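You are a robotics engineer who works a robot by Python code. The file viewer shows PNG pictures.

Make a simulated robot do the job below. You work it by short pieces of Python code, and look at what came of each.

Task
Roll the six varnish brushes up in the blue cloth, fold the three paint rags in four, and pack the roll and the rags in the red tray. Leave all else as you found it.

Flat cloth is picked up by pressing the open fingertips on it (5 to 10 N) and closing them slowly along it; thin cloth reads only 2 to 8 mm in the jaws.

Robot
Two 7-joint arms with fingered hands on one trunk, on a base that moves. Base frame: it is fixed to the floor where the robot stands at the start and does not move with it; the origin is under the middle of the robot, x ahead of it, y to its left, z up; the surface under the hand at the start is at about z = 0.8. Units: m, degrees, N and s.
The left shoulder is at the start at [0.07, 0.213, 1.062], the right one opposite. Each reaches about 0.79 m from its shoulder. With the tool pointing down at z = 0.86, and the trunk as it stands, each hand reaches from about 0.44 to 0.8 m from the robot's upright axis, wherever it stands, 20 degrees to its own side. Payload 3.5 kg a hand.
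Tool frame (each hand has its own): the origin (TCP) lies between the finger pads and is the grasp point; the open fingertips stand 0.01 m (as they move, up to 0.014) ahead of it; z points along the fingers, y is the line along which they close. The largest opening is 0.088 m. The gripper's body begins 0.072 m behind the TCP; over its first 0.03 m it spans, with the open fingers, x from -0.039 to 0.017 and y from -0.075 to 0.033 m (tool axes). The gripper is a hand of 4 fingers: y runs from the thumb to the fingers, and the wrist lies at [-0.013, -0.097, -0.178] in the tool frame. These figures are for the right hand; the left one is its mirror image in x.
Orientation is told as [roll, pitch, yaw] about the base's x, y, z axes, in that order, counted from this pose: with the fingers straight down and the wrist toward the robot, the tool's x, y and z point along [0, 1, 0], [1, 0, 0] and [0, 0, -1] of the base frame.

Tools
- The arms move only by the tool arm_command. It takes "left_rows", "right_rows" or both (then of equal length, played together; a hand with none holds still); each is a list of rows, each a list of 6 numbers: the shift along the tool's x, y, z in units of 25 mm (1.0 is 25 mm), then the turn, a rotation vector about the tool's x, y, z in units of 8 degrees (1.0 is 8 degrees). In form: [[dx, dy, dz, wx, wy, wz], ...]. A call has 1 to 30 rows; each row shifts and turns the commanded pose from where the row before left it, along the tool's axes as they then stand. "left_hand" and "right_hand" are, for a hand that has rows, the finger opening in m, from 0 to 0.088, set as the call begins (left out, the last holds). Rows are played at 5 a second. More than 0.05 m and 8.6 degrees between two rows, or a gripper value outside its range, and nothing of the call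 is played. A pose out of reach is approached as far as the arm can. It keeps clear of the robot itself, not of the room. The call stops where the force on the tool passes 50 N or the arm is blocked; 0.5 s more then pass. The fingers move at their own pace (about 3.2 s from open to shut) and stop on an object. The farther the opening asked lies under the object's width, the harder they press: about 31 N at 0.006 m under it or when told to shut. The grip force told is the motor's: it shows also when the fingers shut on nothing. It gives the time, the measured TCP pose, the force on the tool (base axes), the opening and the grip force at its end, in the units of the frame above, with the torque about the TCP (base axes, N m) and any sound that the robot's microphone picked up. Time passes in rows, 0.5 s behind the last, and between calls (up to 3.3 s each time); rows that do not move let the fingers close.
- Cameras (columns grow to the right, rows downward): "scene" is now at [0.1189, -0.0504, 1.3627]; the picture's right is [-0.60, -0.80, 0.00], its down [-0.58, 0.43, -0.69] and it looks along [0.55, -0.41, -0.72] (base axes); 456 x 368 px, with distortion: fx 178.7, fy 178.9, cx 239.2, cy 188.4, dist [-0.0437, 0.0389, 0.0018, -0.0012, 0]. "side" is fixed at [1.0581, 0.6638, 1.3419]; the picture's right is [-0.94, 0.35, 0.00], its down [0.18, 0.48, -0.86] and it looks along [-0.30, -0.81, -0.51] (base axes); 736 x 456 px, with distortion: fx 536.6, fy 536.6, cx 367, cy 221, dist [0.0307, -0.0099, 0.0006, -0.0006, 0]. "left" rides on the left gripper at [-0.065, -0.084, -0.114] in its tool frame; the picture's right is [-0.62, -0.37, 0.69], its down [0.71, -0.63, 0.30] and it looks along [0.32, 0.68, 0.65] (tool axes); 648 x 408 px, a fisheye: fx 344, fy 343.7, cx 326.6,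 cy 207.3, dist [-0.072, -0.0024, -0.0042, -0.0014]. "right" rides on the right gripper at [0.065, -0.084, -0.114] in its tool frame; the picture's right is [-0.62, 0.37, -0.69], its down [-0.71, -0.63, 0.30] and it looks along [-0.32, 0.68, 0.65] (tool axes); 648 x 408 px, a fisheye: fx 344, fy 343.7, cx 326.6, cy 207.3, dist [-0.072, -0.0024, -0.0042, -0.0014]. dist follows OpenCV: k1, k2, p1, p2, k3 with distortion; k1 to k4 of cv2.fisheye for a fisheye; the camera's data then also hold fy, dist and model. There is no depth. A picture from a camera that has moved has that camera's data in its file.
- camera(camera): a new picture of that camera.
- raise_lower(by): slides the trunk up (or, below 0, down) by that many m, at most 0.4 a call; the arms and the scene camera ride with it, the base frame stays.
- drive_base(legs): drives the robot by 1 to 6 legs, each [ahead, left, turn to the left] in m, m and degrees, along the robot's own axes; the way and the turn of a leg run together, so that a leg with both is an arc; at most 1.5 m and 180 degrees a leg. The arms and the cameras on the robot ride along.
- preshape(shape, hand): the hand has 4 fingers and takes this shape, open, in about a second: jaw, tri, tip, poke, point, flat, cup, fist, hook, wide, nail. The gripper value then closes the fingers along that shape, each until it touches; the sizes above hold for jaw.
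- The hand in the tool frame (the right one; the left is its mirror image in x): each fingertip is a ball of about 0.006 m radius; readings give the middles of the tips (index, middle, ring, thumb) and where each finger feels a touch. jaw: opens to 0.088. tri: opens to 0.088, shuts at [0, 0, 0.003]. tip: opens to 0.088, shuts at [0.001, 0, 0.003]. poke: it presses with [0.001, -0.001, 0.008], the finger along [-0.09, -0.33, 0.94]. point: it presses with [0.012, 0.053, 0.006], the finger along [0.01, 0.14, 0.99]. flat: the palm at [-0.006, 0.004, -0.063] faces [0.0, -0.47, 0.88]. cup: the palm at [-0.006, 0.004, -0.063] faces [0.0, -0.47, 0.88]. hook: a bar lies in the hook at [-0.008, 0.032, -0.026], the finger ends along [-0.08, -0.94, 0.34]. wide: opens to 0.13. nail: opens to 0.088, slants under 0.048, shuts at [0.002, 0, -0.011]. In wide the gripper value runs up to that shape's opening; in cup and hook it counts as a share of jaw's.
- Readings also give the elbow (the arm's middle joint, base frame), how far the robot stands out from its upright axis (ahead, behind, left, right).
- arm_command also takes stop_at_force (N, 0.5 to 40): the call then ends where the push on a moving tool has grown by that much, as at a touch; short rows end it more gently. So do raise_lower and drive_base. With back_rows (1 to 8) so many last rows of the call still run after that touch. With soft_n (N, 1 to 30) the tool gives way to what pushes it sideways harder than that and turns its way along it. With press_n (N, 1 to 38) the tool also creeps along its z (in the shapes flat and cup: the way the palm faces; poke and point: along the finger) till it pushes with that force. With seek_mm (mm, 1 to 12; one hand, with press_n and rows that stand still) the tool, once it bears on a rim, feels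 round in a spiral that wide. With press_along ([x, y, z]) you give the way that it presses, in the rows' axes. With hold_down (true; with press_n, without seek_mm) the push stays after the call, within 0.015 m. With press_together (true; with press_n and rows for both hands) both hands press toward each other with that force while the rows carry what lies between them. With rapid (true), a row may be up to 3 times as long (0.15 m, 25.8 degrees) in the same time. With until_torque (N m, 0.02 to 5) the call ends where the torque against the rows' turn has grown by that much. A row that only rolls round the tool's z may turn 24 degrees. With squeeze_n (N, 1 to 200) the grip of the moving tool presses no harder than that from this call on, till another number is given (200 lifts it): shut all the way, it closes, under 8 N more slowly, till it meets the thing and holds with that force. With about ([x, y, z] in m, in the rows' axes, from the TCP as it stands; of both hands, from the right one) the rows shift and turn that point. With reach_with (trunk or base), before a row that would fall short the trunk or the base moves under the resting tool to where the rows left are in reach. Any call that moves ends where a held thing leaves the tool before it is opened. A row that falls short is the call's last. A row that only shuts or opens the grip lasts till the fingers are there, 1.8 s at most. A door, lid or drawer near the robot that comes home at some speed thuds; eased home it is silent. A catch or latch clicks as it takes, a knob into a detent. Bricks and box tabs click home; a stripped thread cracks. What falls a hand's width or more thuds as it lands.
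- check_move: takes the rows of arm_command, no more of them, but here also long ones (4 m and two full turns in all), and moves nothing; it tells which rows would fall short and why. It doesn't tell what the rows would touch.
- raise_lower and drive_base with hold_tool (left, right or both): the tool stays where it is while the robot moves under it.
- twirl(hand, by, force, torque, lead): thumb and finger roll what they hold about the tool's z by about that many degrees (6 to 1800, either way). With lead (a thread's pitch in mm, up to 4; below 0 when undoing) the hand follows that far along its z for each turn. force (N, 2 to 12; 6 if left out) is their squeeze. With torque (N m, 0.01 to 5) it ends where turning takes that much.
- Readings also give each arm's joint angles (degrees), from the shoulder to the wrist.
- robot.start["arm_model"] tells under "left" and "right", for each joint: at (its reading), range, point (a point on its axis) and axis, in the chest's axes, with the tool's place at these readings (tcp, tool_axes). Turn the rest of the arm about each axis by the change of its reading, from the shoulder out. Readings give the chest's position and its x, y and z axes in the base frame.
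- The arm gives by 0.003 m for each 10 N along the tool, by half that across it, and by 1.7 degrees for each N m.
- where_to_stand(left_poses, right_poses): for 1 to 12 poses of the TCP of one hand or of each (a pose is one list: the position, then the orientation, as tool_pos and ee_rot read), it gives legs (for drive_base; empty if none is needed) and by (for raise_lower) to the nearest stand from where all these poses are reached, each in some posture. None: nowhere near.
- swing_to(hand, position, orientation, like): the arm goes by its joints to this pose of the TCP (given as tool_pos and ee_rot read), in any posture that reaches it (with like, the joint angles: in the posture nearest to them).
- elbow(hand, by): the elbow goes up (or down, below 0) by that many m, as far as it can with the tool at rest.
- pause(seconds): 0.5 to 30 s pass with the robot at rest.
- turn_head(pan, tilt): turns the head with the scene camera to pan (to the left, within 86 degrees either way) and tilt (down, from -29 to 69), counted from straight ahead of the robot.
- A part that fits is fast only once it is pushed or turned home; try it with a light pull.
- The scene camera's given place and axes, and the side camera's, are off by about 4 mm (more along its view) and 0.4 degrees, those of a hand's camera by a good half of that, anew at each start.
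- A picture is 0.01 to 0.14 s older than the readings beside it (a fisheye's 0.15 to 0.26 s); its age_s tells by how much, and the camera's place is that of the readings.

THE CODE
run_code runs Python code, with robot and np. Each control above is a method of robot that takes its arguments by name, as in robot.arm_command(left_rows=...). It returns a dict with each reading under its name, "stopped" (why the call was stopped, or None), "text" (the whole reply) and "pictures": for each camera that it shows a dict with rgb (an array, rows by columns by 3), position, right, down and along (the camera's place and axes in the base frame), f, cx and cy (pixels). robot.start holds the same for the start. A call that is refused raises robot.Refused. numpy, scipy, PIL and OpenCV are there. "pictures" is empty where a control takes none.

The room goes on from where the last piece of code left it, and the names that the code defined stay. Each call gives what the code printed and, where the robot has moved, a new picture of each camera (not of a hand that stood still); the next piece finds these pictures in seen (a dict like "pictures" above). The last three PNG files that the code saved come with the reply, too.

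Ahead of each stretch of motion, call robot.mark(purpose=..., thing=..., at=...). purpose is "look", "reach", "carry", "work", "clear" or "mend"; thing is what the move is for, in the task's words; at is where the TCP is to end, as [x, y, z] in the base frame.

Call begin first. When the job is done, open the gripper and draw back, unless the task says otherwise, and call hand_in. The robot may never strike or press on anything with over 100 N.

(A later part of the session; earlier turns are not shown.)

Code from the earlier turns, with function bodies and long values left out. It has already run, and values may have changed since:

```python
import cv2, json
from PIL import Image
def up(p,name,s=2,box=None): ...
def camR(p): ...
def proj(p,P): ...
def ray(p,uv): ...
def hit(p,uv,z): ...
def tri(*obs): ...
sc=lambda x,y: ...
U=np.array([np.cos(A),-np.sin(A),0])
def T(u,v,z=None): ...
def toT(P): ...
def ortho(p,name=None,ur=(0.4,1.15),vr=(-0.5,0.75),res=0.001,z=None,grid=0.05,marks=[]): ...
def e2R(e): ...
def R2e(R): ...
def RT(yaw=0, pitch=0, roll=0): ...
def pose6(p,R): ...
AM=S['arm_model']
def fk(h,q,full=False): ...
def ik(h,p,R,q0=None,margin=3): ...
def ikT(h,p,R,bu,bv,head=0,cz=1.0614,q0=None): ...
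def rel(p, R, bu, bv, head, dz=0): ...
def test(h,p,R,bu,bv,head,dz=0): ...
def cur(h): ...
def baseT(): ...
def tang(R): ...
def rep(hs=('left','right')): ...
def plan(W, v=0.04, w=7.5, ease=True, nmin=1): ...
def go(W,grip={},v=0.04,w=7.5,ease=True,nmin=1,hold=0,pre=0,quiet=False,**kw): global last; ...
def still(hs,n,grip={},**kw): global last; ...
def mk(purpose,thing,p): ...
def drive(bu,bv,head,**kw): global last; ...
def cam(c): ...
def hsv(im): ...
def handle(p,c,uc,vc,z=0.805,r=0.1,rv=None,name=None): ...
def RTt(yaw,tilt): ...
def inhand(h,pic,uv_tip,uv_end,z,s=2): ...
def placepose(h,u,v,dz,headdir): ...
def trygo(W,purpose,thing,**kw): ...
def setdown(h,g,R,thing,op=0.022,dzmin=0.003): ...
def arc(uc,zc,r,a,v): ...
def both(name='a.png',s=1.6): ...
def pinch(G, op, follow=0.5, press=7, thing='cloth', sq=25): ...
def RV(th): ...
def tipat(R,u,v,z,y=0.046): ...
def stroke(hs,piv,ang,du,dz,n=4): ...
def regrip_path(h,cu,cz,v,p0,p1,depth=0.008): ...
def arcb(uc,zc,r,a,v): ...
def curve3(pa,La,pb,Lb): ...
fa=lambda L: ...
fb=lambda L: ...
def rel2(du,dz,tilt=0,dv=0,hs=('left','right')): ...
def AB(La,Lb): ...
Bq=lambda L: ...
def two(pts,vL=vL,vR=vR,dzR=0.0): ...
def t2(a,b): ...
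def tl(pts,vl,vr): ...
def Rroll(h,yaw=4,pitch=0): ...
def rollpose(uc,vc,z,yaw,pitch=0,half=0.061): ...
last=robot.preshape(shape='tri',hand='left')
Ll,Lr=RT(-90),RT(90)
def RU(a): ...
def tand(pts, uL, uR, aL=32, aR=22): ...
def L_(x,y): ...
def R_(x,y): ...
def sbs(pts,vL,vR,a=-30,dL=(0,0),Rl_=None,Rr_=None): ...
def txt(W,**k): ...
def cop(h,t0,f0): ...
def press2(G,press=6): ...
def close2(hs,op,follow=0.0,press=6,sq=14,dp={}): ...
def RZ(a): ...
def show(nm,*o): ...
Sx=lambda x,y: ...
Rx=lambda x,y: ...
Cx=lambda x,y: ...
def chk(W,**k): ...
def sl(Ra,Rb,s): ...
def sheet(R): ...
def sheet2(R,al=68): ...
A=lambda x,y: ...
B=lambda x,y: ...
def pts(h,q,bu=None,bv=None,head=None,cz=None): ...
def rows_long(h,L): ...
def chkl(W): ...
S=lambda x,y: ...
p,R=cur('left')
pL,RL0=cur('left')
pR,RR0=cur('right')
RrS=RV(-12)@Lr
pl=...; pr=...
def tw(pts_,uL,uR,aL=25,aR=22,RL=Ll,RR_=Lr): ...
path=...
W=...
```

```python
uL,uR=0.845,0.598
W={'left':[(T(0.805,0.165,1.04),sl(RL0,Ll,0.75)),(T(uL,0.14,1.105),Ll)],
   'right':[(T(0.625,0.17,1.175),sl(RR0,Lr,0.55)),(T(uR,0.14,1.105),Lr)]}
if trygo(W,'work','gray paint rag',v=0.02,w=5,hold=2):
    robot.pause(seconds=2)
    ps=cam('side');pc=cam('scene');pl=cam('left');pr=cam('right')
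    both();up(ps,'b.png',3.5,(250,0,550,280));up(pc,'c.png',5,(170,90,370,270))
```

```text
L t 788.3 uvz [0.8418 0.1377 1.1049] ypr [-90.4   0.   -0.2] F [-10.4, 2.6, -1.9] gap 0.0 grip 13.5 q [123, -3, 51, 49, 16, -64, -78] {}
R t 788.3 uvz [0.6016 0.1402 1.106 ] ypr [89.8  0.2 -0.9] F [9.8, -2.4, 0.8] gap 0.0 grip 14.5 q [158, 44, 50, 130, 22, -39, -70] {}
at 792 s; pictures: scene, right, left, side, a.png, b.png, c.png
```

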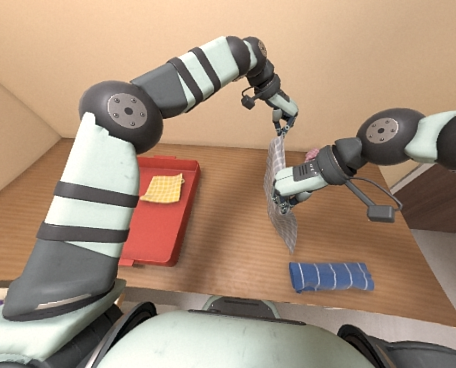

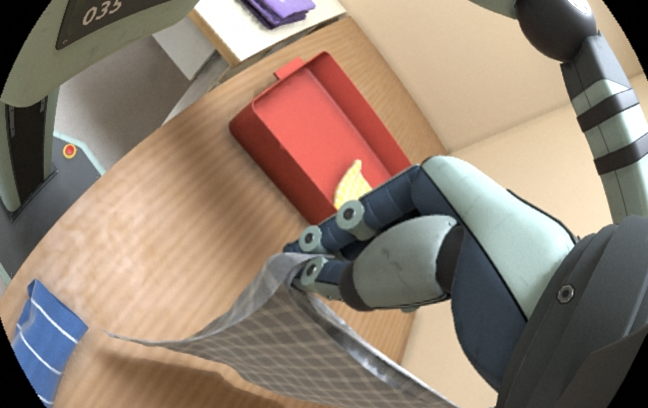

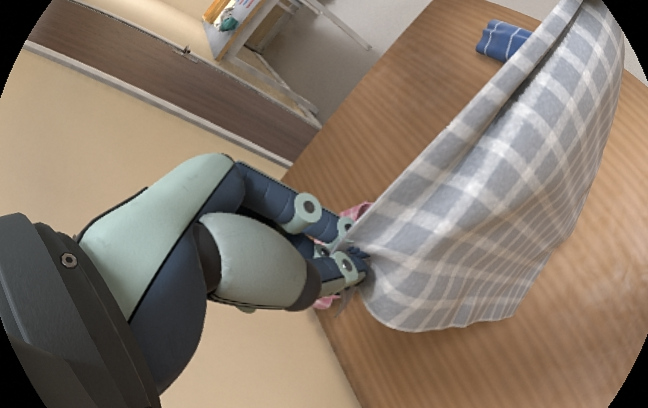

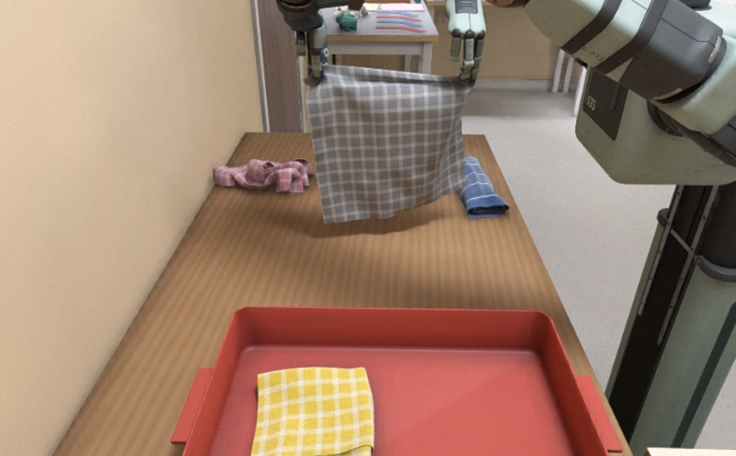

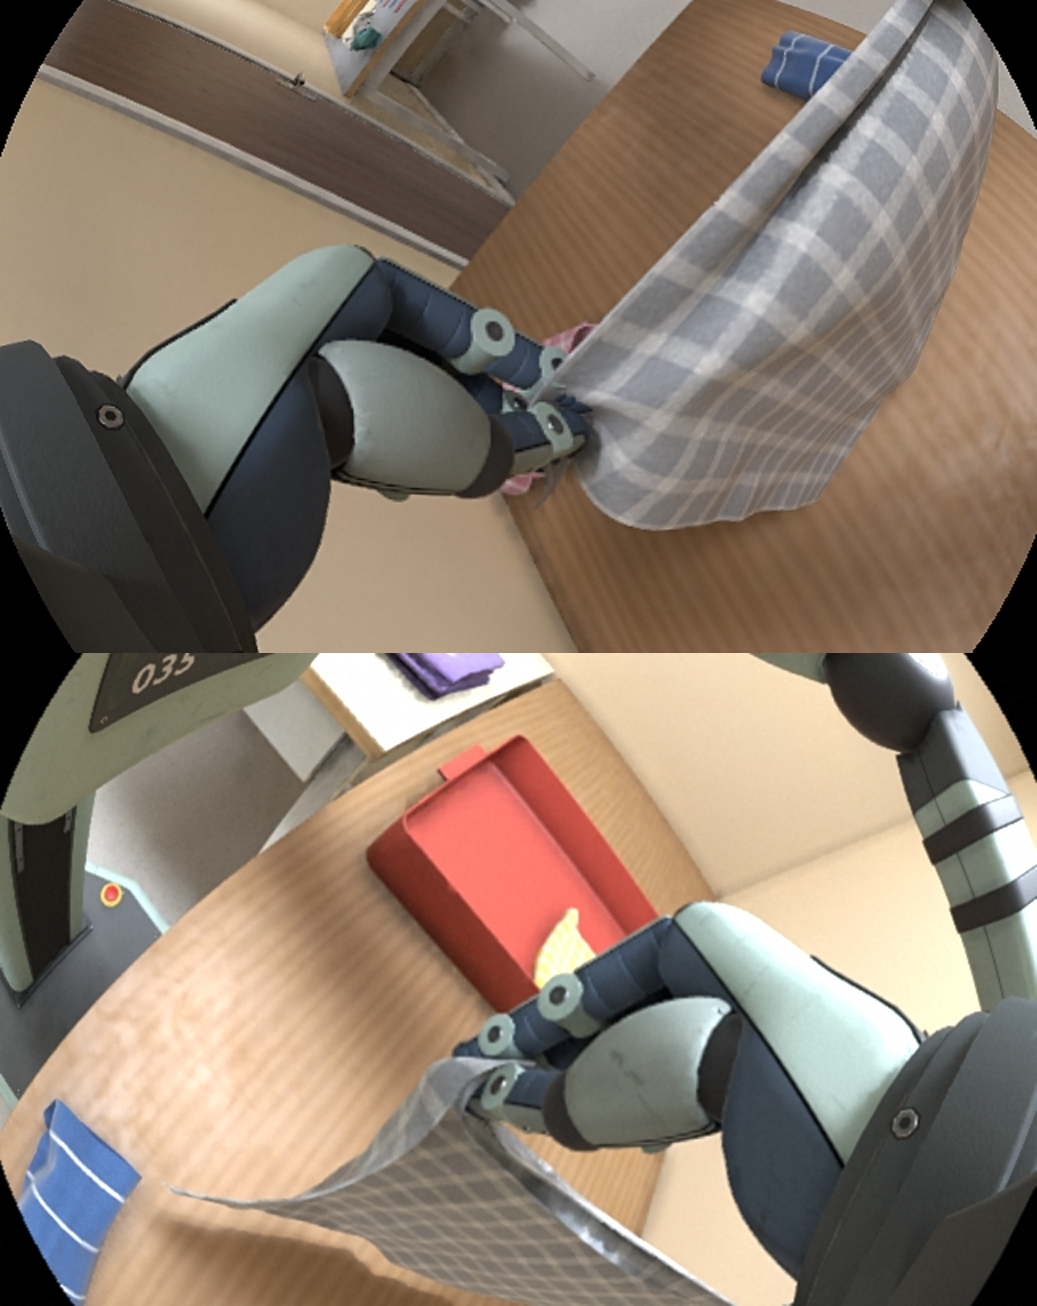

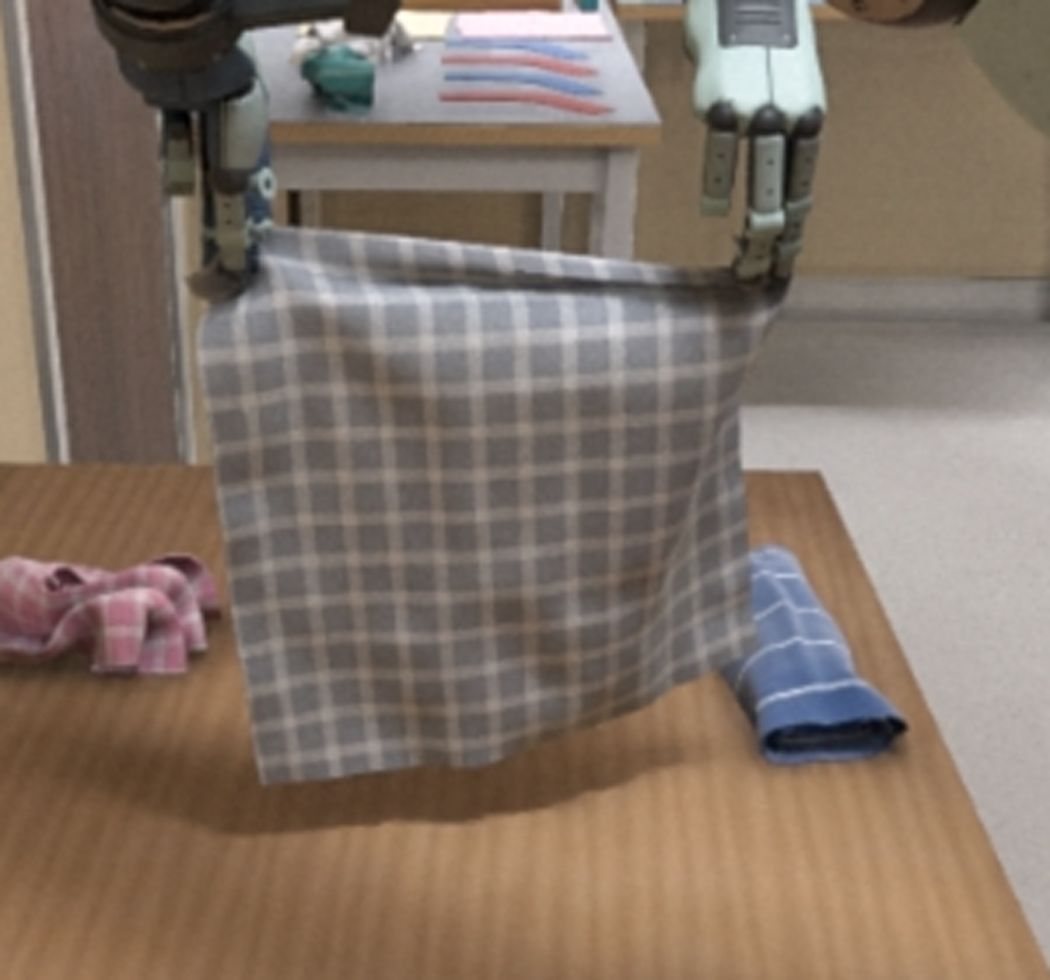

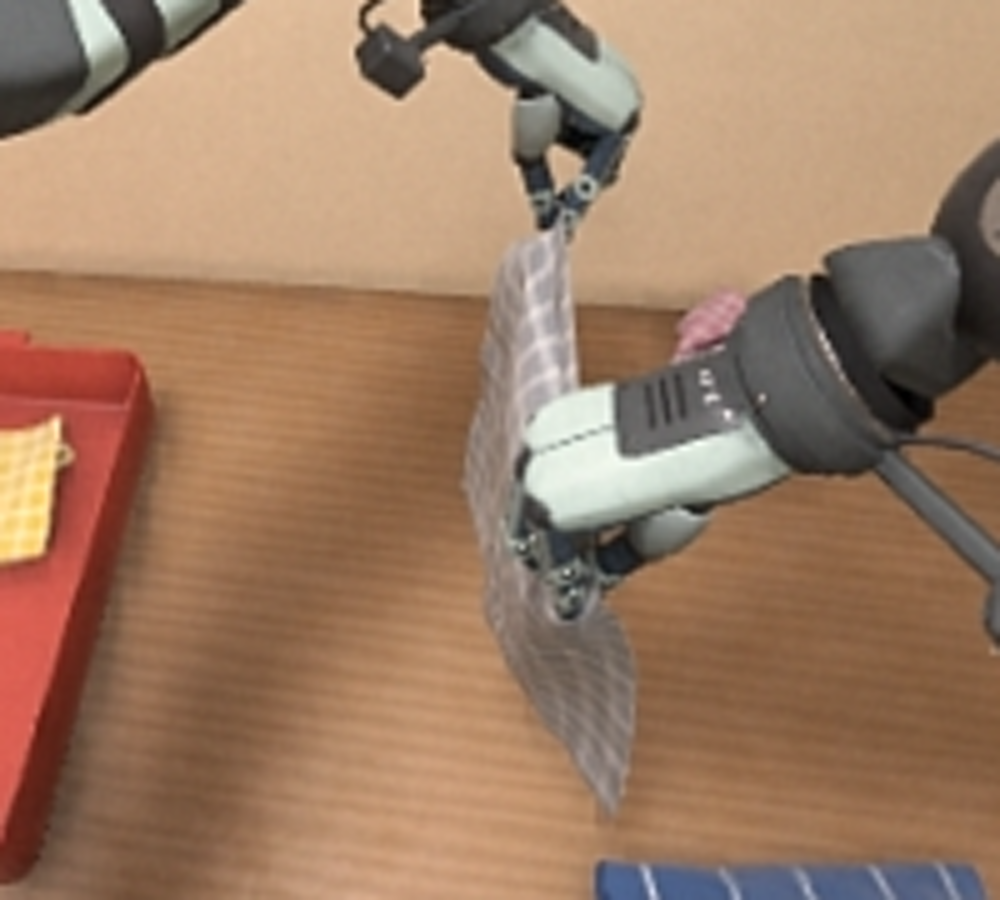

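```python
pL,RL0=cur('left');pR,RR0=cur('right')
mk('work','gray paint rag',pL-0.007*U)
go({'left':[(pL-0.007*U,RL0)],'right':[(pR+0.007*U,RR0)]},v=0.007,hold=2)
ps=cam('side');pc=cam('scene');pl=cam('left');pr=cam('right')
both();up(ps,'b.png',4.5,(290,30,500,240))
```

```text
L t 792.9 uvz [0.8369 0.1385 1.1052] ypr [-90.2   0.1   0. ] F [-2.2, 0.2, -1.4] gap 0.0 grip 14.3 q [124, -1, 51, 52, 16, -62, -78] {}
R t 792.9 uvz [0.6052 0.14   1.105 ] ypr [89.9  0.1 -0.2] F [1.9, 0.6, 0.0] gap 0.0 grip 13.8 q [157, 43, 50, 129, 22, -40, -70] {}
at 793 s; pictures: scene, right, left, side, a.png, b.png
```

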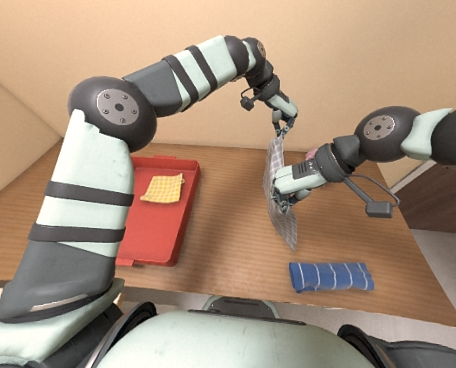

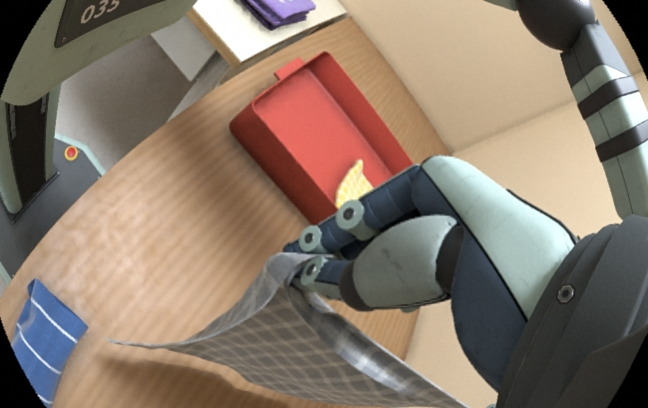

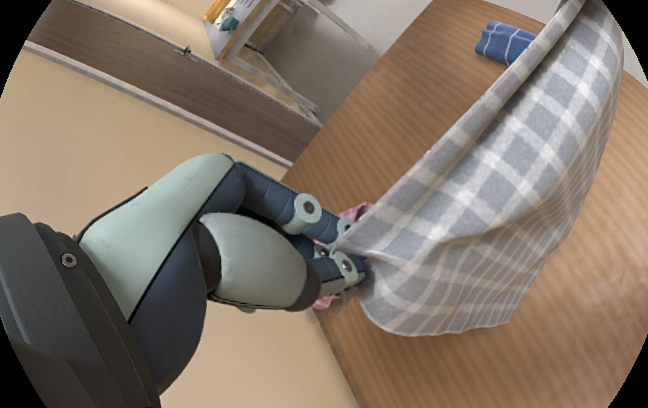

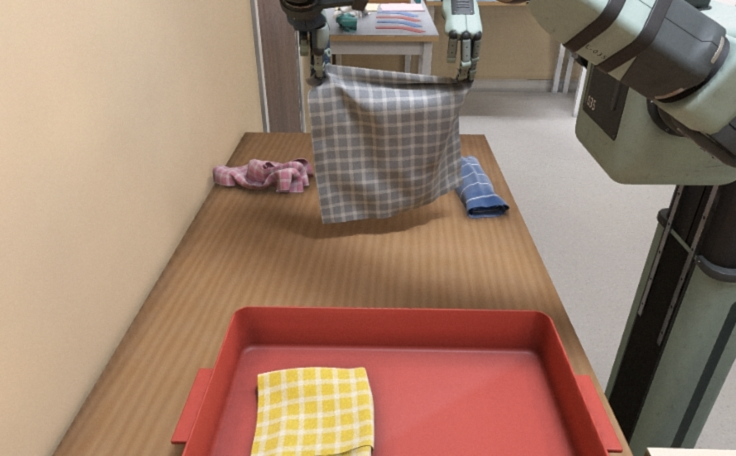

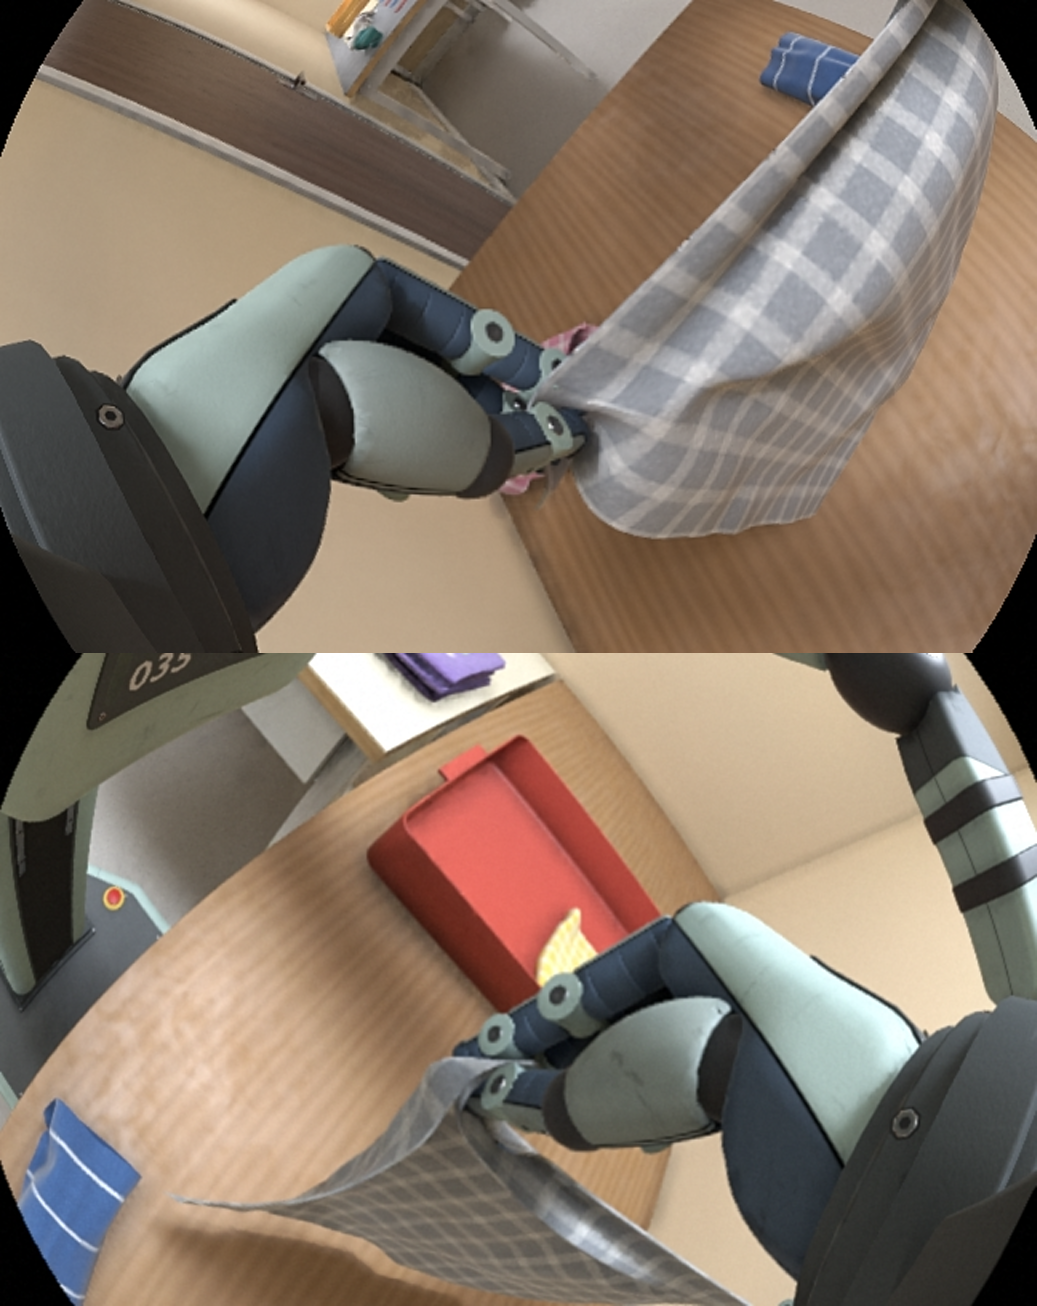

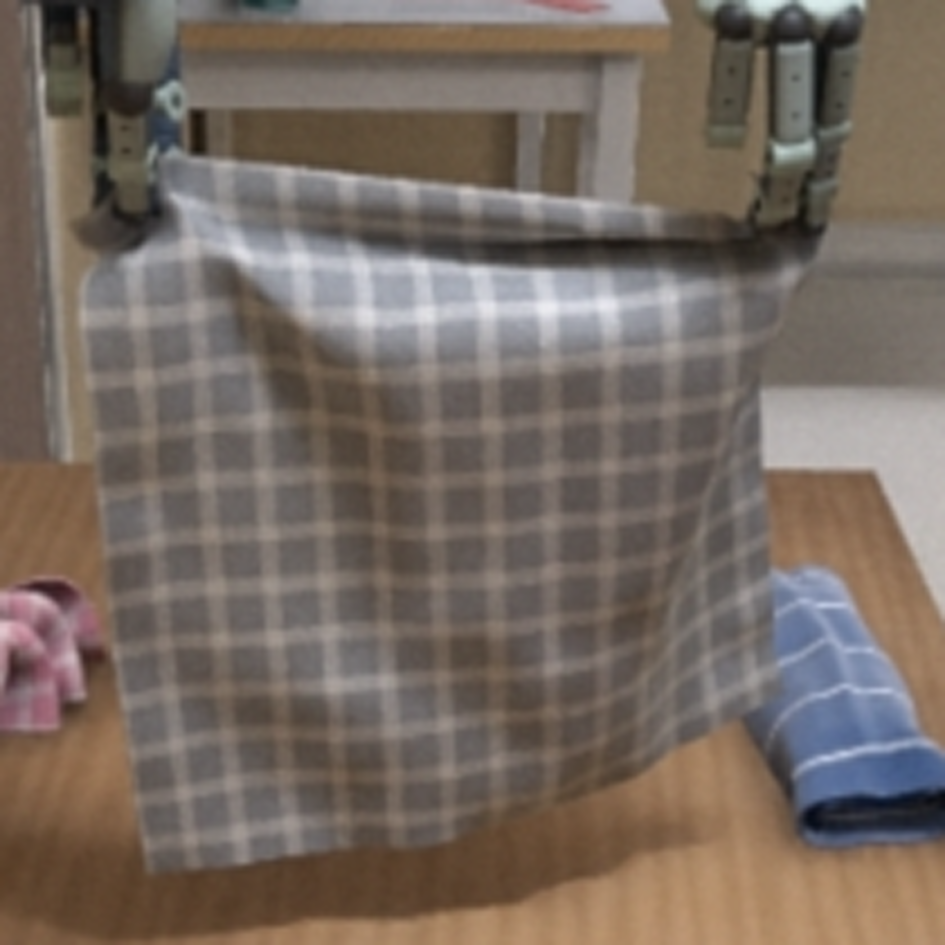

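```python
S=lambda x,y:(290+x/4.5,30+y/4.5)
show('D',(pl,L_(812,517)),(ps,S(148,873)))
show('A1',(pr,R_(172,1195)),(ps,S(778,697)))
show('C1 tip',(pl,L_(537,505)),(ps,S(76,232)))
```

```text
D [0.8414 0.1612 0.8371] [0.0002 0.0002]
A1 [0.5792 0.0706 0.8753] [0.0025 0.0025]
C1 tip [0.8573 0.149  1.0965] [0.0002 0.0002]
at 793 s; pictures: none, as the robot has not moved
```

```python
uL,uR=0.8365,0.6056
W=tw([(0.15,1.075,0),(0.215,1.052,-0.2),(0.275,1.02,-0.4),(0.325,0.975,-0.4),(0.352,0.935,-0.2)],uL,uR)
print(txt(W,v=0.025))
if trygo(W,'work','gray paint rag',v=0.025,hold=1):
    ps=cam('side');pc=cam('scene');pl=cam('left');pr=cam('right')
    both();up(pc,'b.png',5,(150,110,350,290))
    ortho(pr,'c.png',ur=(0.5,0.95),vr=(0.05,0.45),res=0.0005)
```

```text
12 rows: every row is in reach
L t 796.2 uvz [0.836  0.3552 0.9344] ypr [-90.    5.   -0.1] F [-2.9, 0.1, -1.2] gap 0.0 grip 14.2 q [113, 31, 42, 74, 13, -52, -105] {}
R t 796.2 uvz [0.6052 0.3536 0.9346] ypr [90.  -4.5  0.2] F [2.2, 0.5, 0.5] gap 0.0 grip 14.0 q [128, -5, 57, 110, 14, -8, -57] {}
at 796 s; pictures: scene, right, left, side, a.png, b.png, c.png
```

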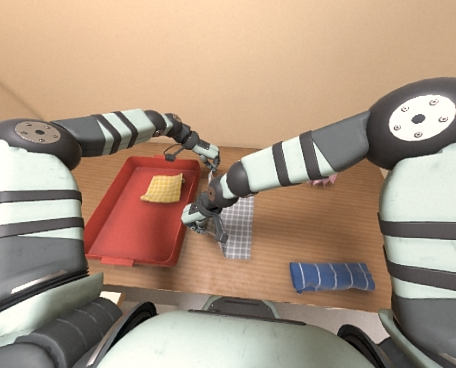

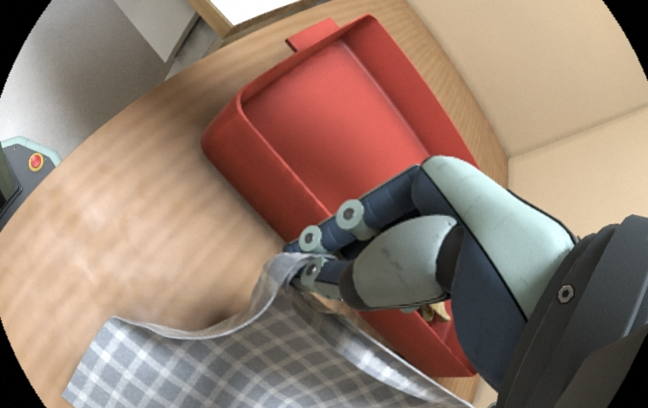

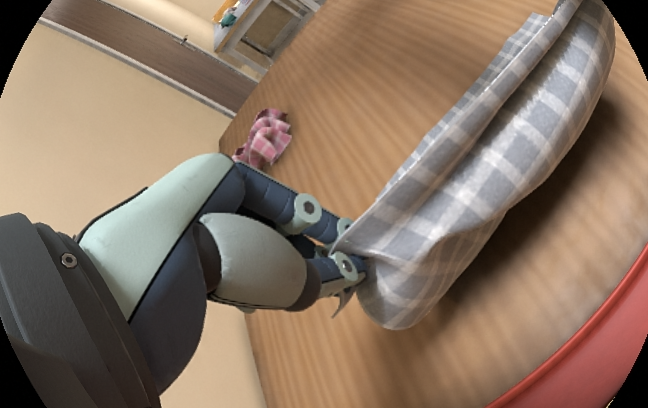

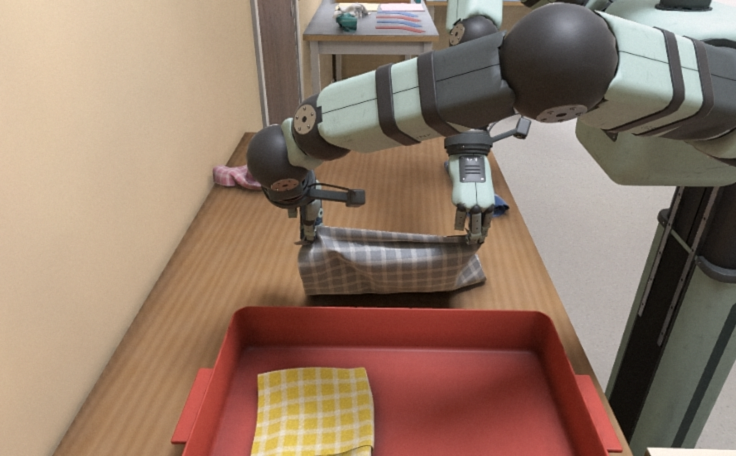

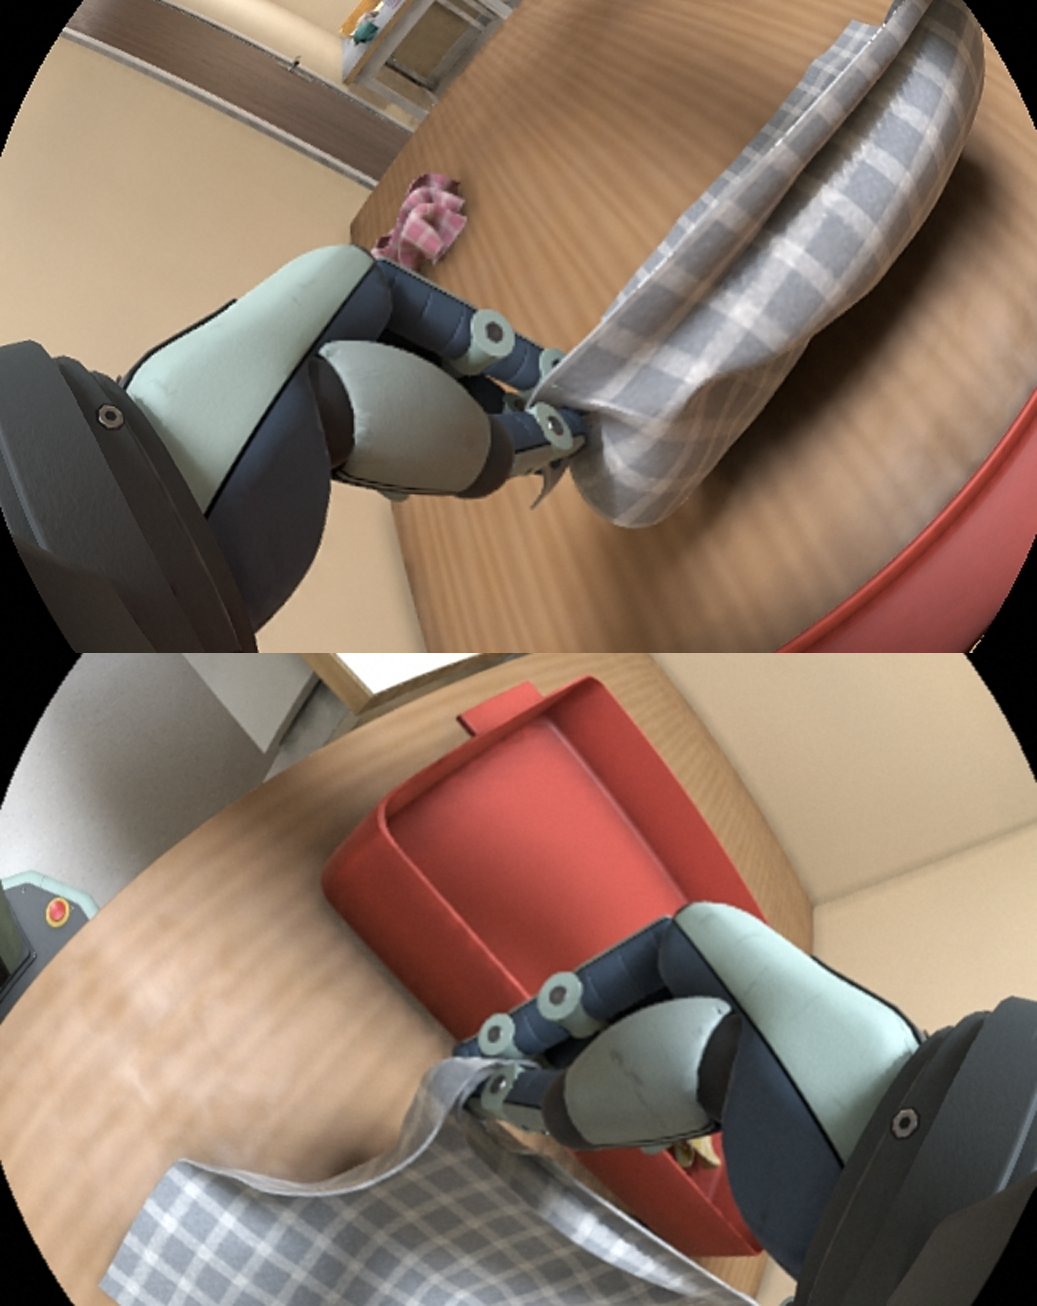

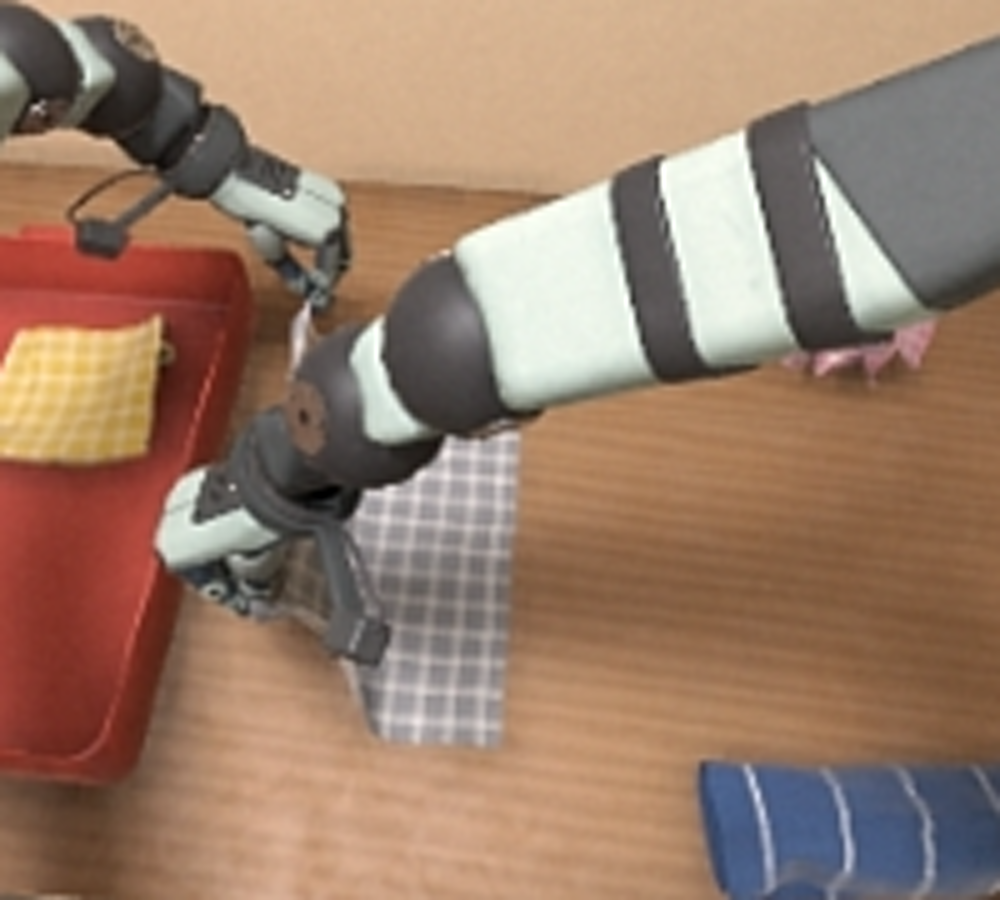

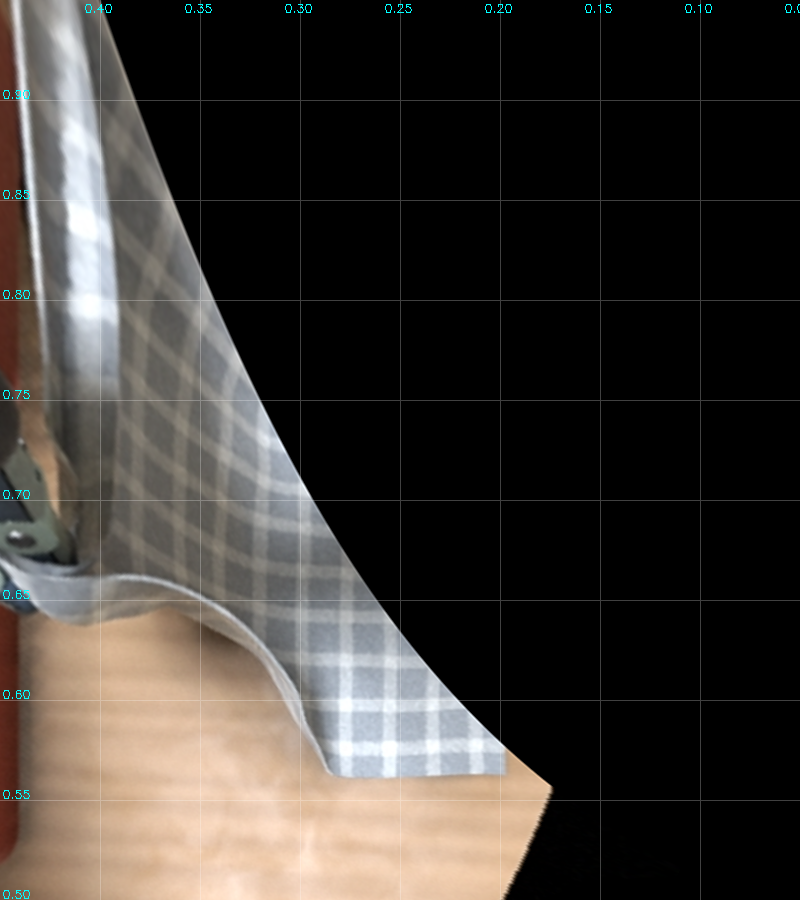

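```python
def tw2(pts_,uL,uR,aL=28,aR=25,bL=-18,bR=-12,du=0.0):
    return {'left':[(T(uL+du*max(s,0),v,z),RU(aL*s)@RV(bL*max(s,0))@Ll) for v,z,s in pts_],'right':[(T(uR,v,z),RU(aR*s)@RV(bR*max(s,0))@Lr) for v,z,s in pts_]}
W=tw2([(0.33,0.922,0.1),(0.285,0.90,0.45),(0.25,0.865,0.8),(0.231,0.826,1)],0.8355,0.6052)
print(txt(W,v=0.02))
if trygo(W,'work','gray paint rag',v=0.02,hold=1):
    ps=cam('side');pc=cam('scene');pl=cam('left');pr=cam('right')
    both();up(ps,'b.png',4.5,(270,150,520,320))
    a=ortho(pr,None,ur=(0.53,0.90),vr=(0.15,0.40),res=0.0005,z=0.803);b=ortho(pl,None,ur=(0.53,0.90),vr=(0.15,0.40),res=0.0005,z=0.803);c=ortho(pc,None,ur=(0.53,0.90),vr=(0.15,0.40),res=0.0005,z=0.803)
    Image.fromarray(np.hstack([b,a,c])).save('c.png')
```

```text
9 rows: every row is in reach
L t 799.0 uvz [0.8365 0.229  0.8269] ypr [-89.8 -27.8  18.1] F [-2.0, -1.4, 0.0] gap 0.0 grip 14.3 q [109, -6, 36, 75, 27, -17, -98] {}
R t 799.0 uvz [0.6059 0.2288 0.8262] ypr [ 90.   25.  -12.3] F [1.3, 1.6, 0.2] gap 0.0 grip 14.0 q [94, 32, 32, 126, -27, 12, -126] {}
at 799 s; pictures: scene, right, left, side, a.png, b.png, c.png
```

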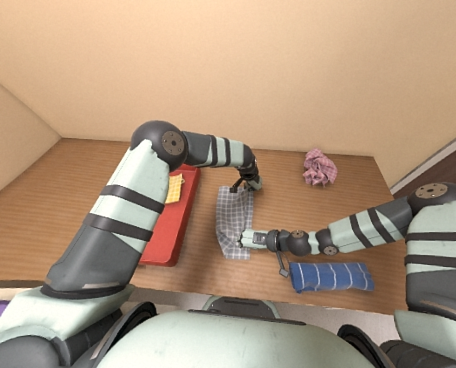

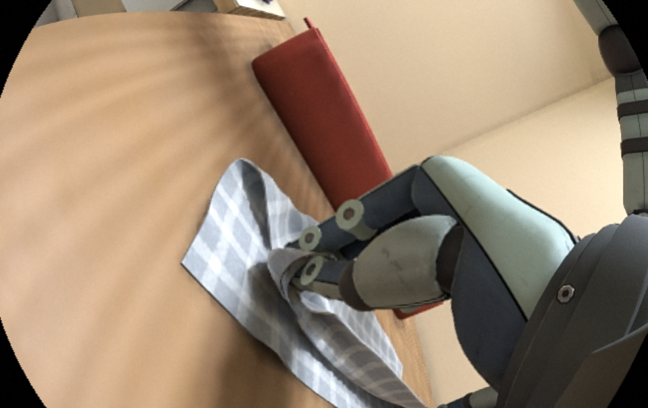

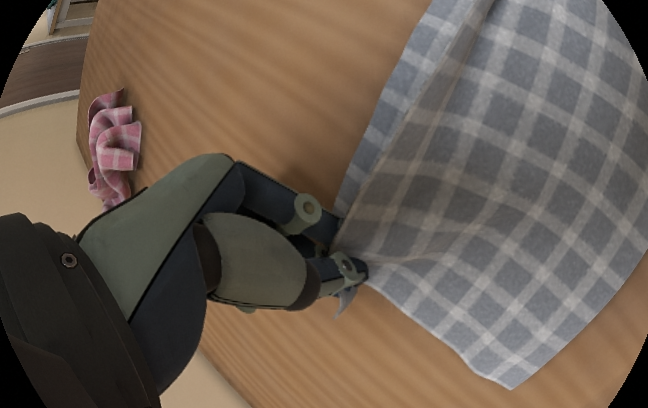

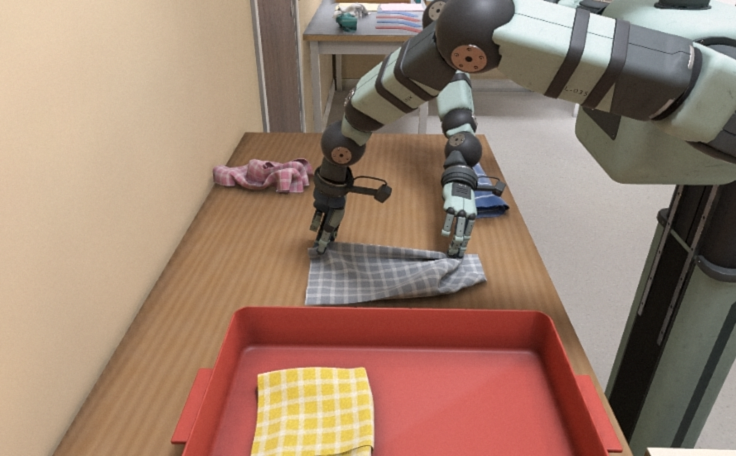

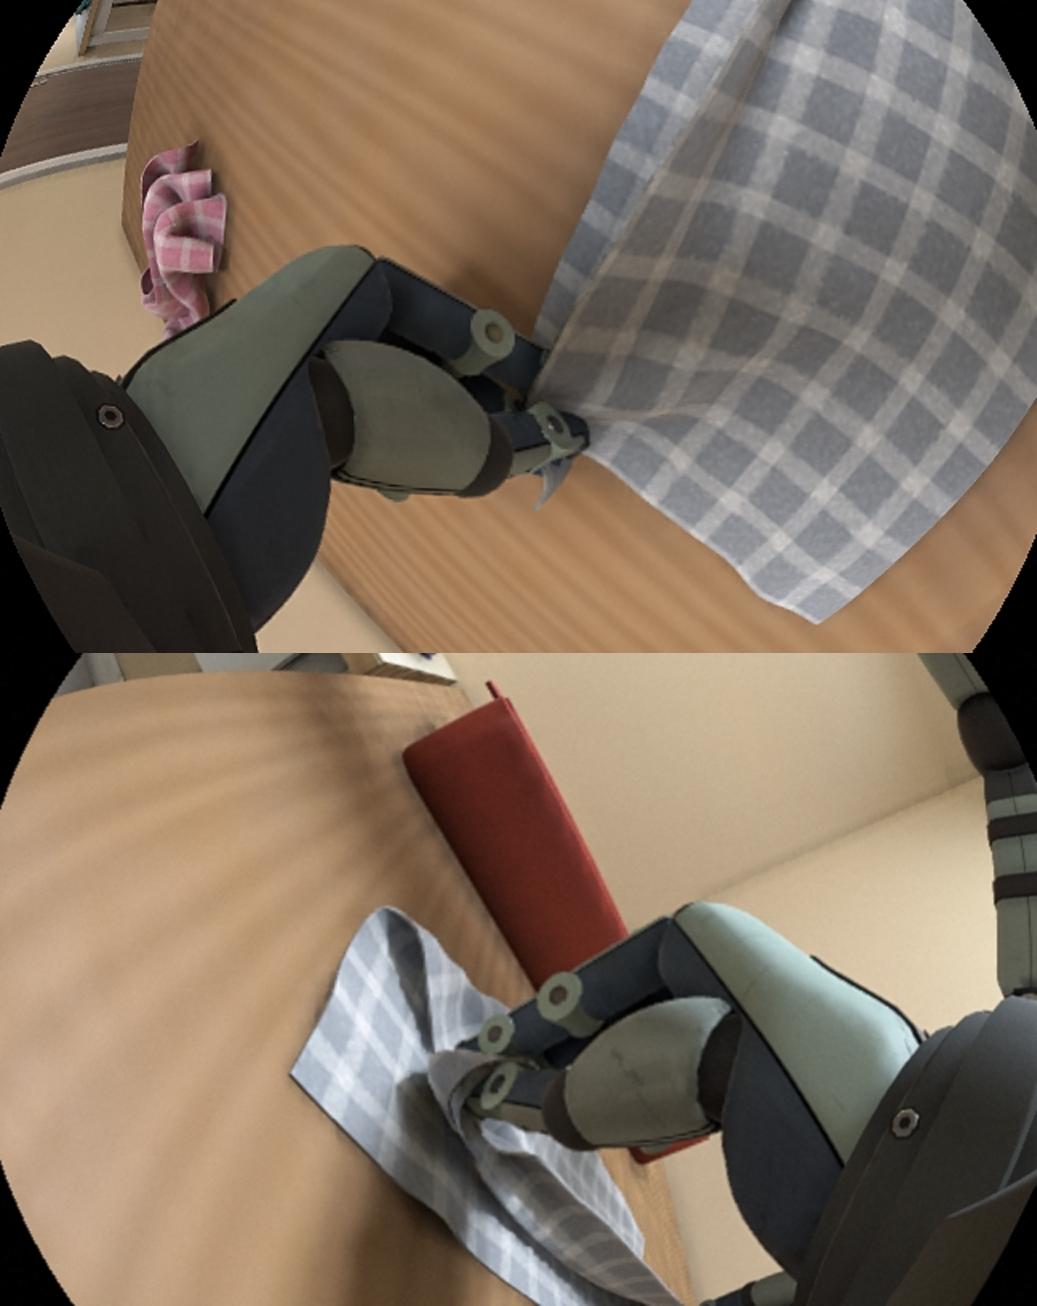

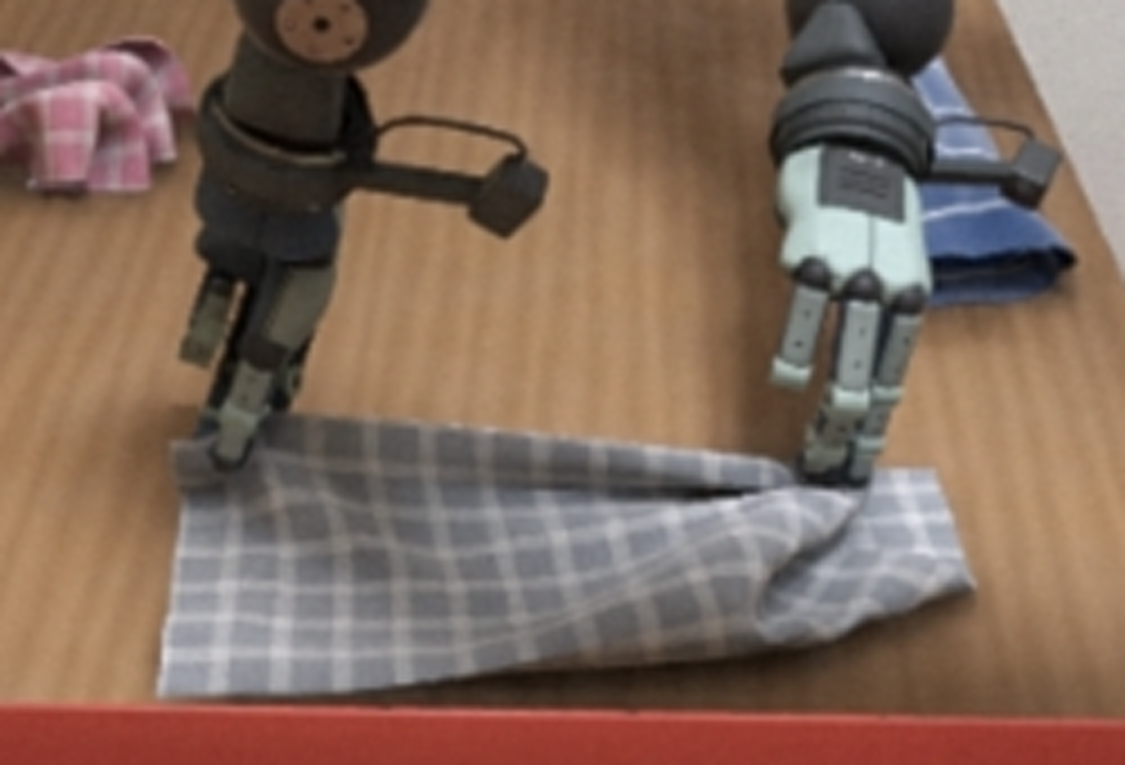

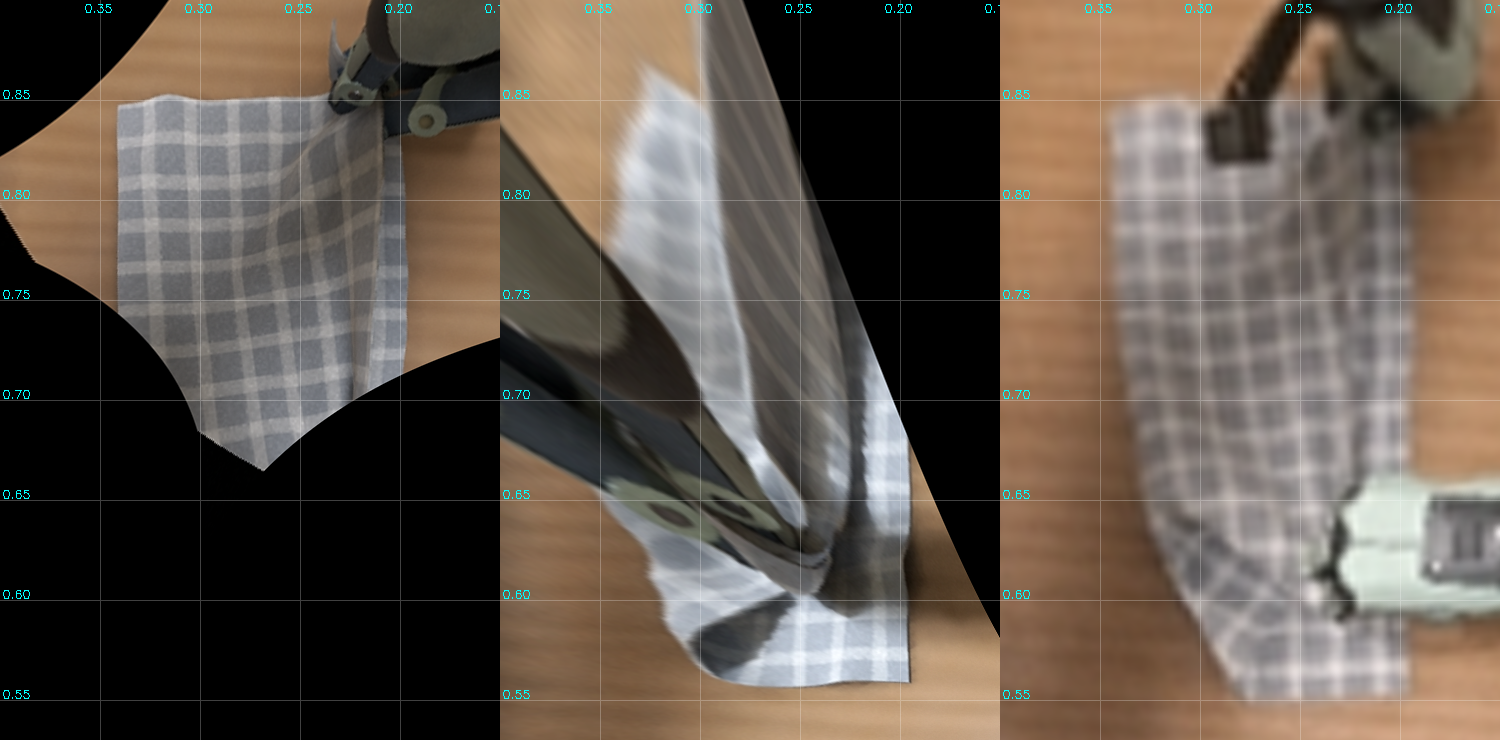

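```python
qr=np.array(last['right_joint angles']);ql=np.array(last['left_joint angles'])
def marg(h,q):
    lo,hi=np.array(AM[h]['range']).T;return np.min(np.r_[q-lo,hi-q])
for bu,bv,hd in [(0.20,0.25,0),(0.17,0.27,0),(0.20,0.32,0),(0.20,0.33,-12),(0.2,0.2,10)]:
    print('base',bu,bv,hd)
    for nm,RR_ in [('0,35',RT(0,35)),('20,35',RT(20,35)),('-15,35',RT(-15,35))]:
        o=[]
        for v,z in [(0.21,0.82),(0.35,0.94)]:
            best=None
            for q0 in (qr,np.array([130,10,50,110,40,0,-20.]),np.array([30,40,90,120,-40,60,-90.]),np.array(AM['right']['at'],float)):
                q,e=ikT('right',T(0.585,v,z),RR_,bu,bv,hd,1.148,q0)
                if e<1 and (best is None or marg('right',q)>marg('right',best)): best=q
            o.append(None if best is None else best.round().astype(int).tolist())
        print('  R',nm,o)
    for b in (-30,-45):
        o=[]
        for v,z,a in [(0.22,0.82,20),(0.35,0.94,0)]:
            q,e=ikT('left',T(0.84,v,z),RU(a)@RV(b)@Ll,bu,bv,hd,1.148,ql);o.append((q.round().astype(int).tolist(),round(e)))
        print('  L',b,o)
```

```text
base 0.2 0.25 0
  R 0,35 [None, None]
  R 20,35 [[93, 2, 31, 130, 32, 103, -4], [82, 8, 68, 129, -4, 100, -77]]
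  R -15,35 [None, None]
  L -30 [([97, -12, 33, 50, 16, -18, -106], 0), ([113, 24, 39, 77, 3, -22, -114], 0)]
  L -45 [([100, -8, 31, 66, 10, 4, -112], 0), ([115, 27, 35, 88, -7, -3, -123], 0)]
base 0.17 0.27 0
  R 0,35 [[87, 11, 37, 125, -1, 107, -38], None]
  R 20,35 [[99, -4, 23, 127, 35, 98, 9], [91, 10, 58, 128, -23, 93, -85]]
  R -15,35 [None, None]
  L -30 [([86, -20, 23, 23, 12, -33, -102], 2), ([109, 18, 41, 65, 4, -27, -112], 0)]
  L -45 [([94, -14, 30, 49, 10, -5, -112], 0), ([111, 22, 37, 78, -6, -7, -120], 0)]
base 0.2 0.32 0
  R 0,35 [[94, -1, 15, 133, -17, 112, -29], None]
  R 20,35 [[22, 54, 87, 133, -61, 32, -160], [103, 9, 45, 140, -19, 98, -66]]
  R -15,35 [None, None]
  L -30 [([87, -20, 49, 30, 31, -18, -122], 9), ([112, 15, 43, 74, 5, -19, -109], 0)]
  L -45 [([94, -18, 36, 50, 17, -1, -112], 0), ([113, 18, 38, 86, -3, 2, -117], 0)]
base 0.2 0.33 -12
  R 0,35 [[88, 10, 40, 127, 26, 102, -18], [77, 2, 71, 127, -3, 112, -77]]
  R 20,35 [[35, 47, 83, 127, -46, 35, -149], [104, 1, 44, 133, -34, 88, -80]]
  R -15,35 [[80, 11, 44, 123, 0, 112, -44], None]
  L -30 [([99, -6, 34, 55, 21, -13, -100], 0), ([119, 31, 35, 89, 6, -11, -109], 0)]
  L -45 [([102, -5, 31, 69, 15, 9, -104], 0), ([119, 34, 33, 99, -1, 9, -120], 0)]
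base 0.2 0.2 10
  R 0,35 [None, None]
  R 20,35 [[86, 12, 38, 131, 25, 108, -19], [79, 8, 72, 126, -4, 107, -78]]
  R -15,35 [None, None]
  L -30 [([92, -20, 30, 35, 14, -28, -111], 0), ([107, 14, 43, 61, 2, -34, -116], 0)]
  L -45 [([97, -14, 31, 57, 6, -3, -117], 0), ([109, 19, 39, 76, -8, -14, -124], 0)]
at 799 s; pictures: none, as the robot has not moved
```

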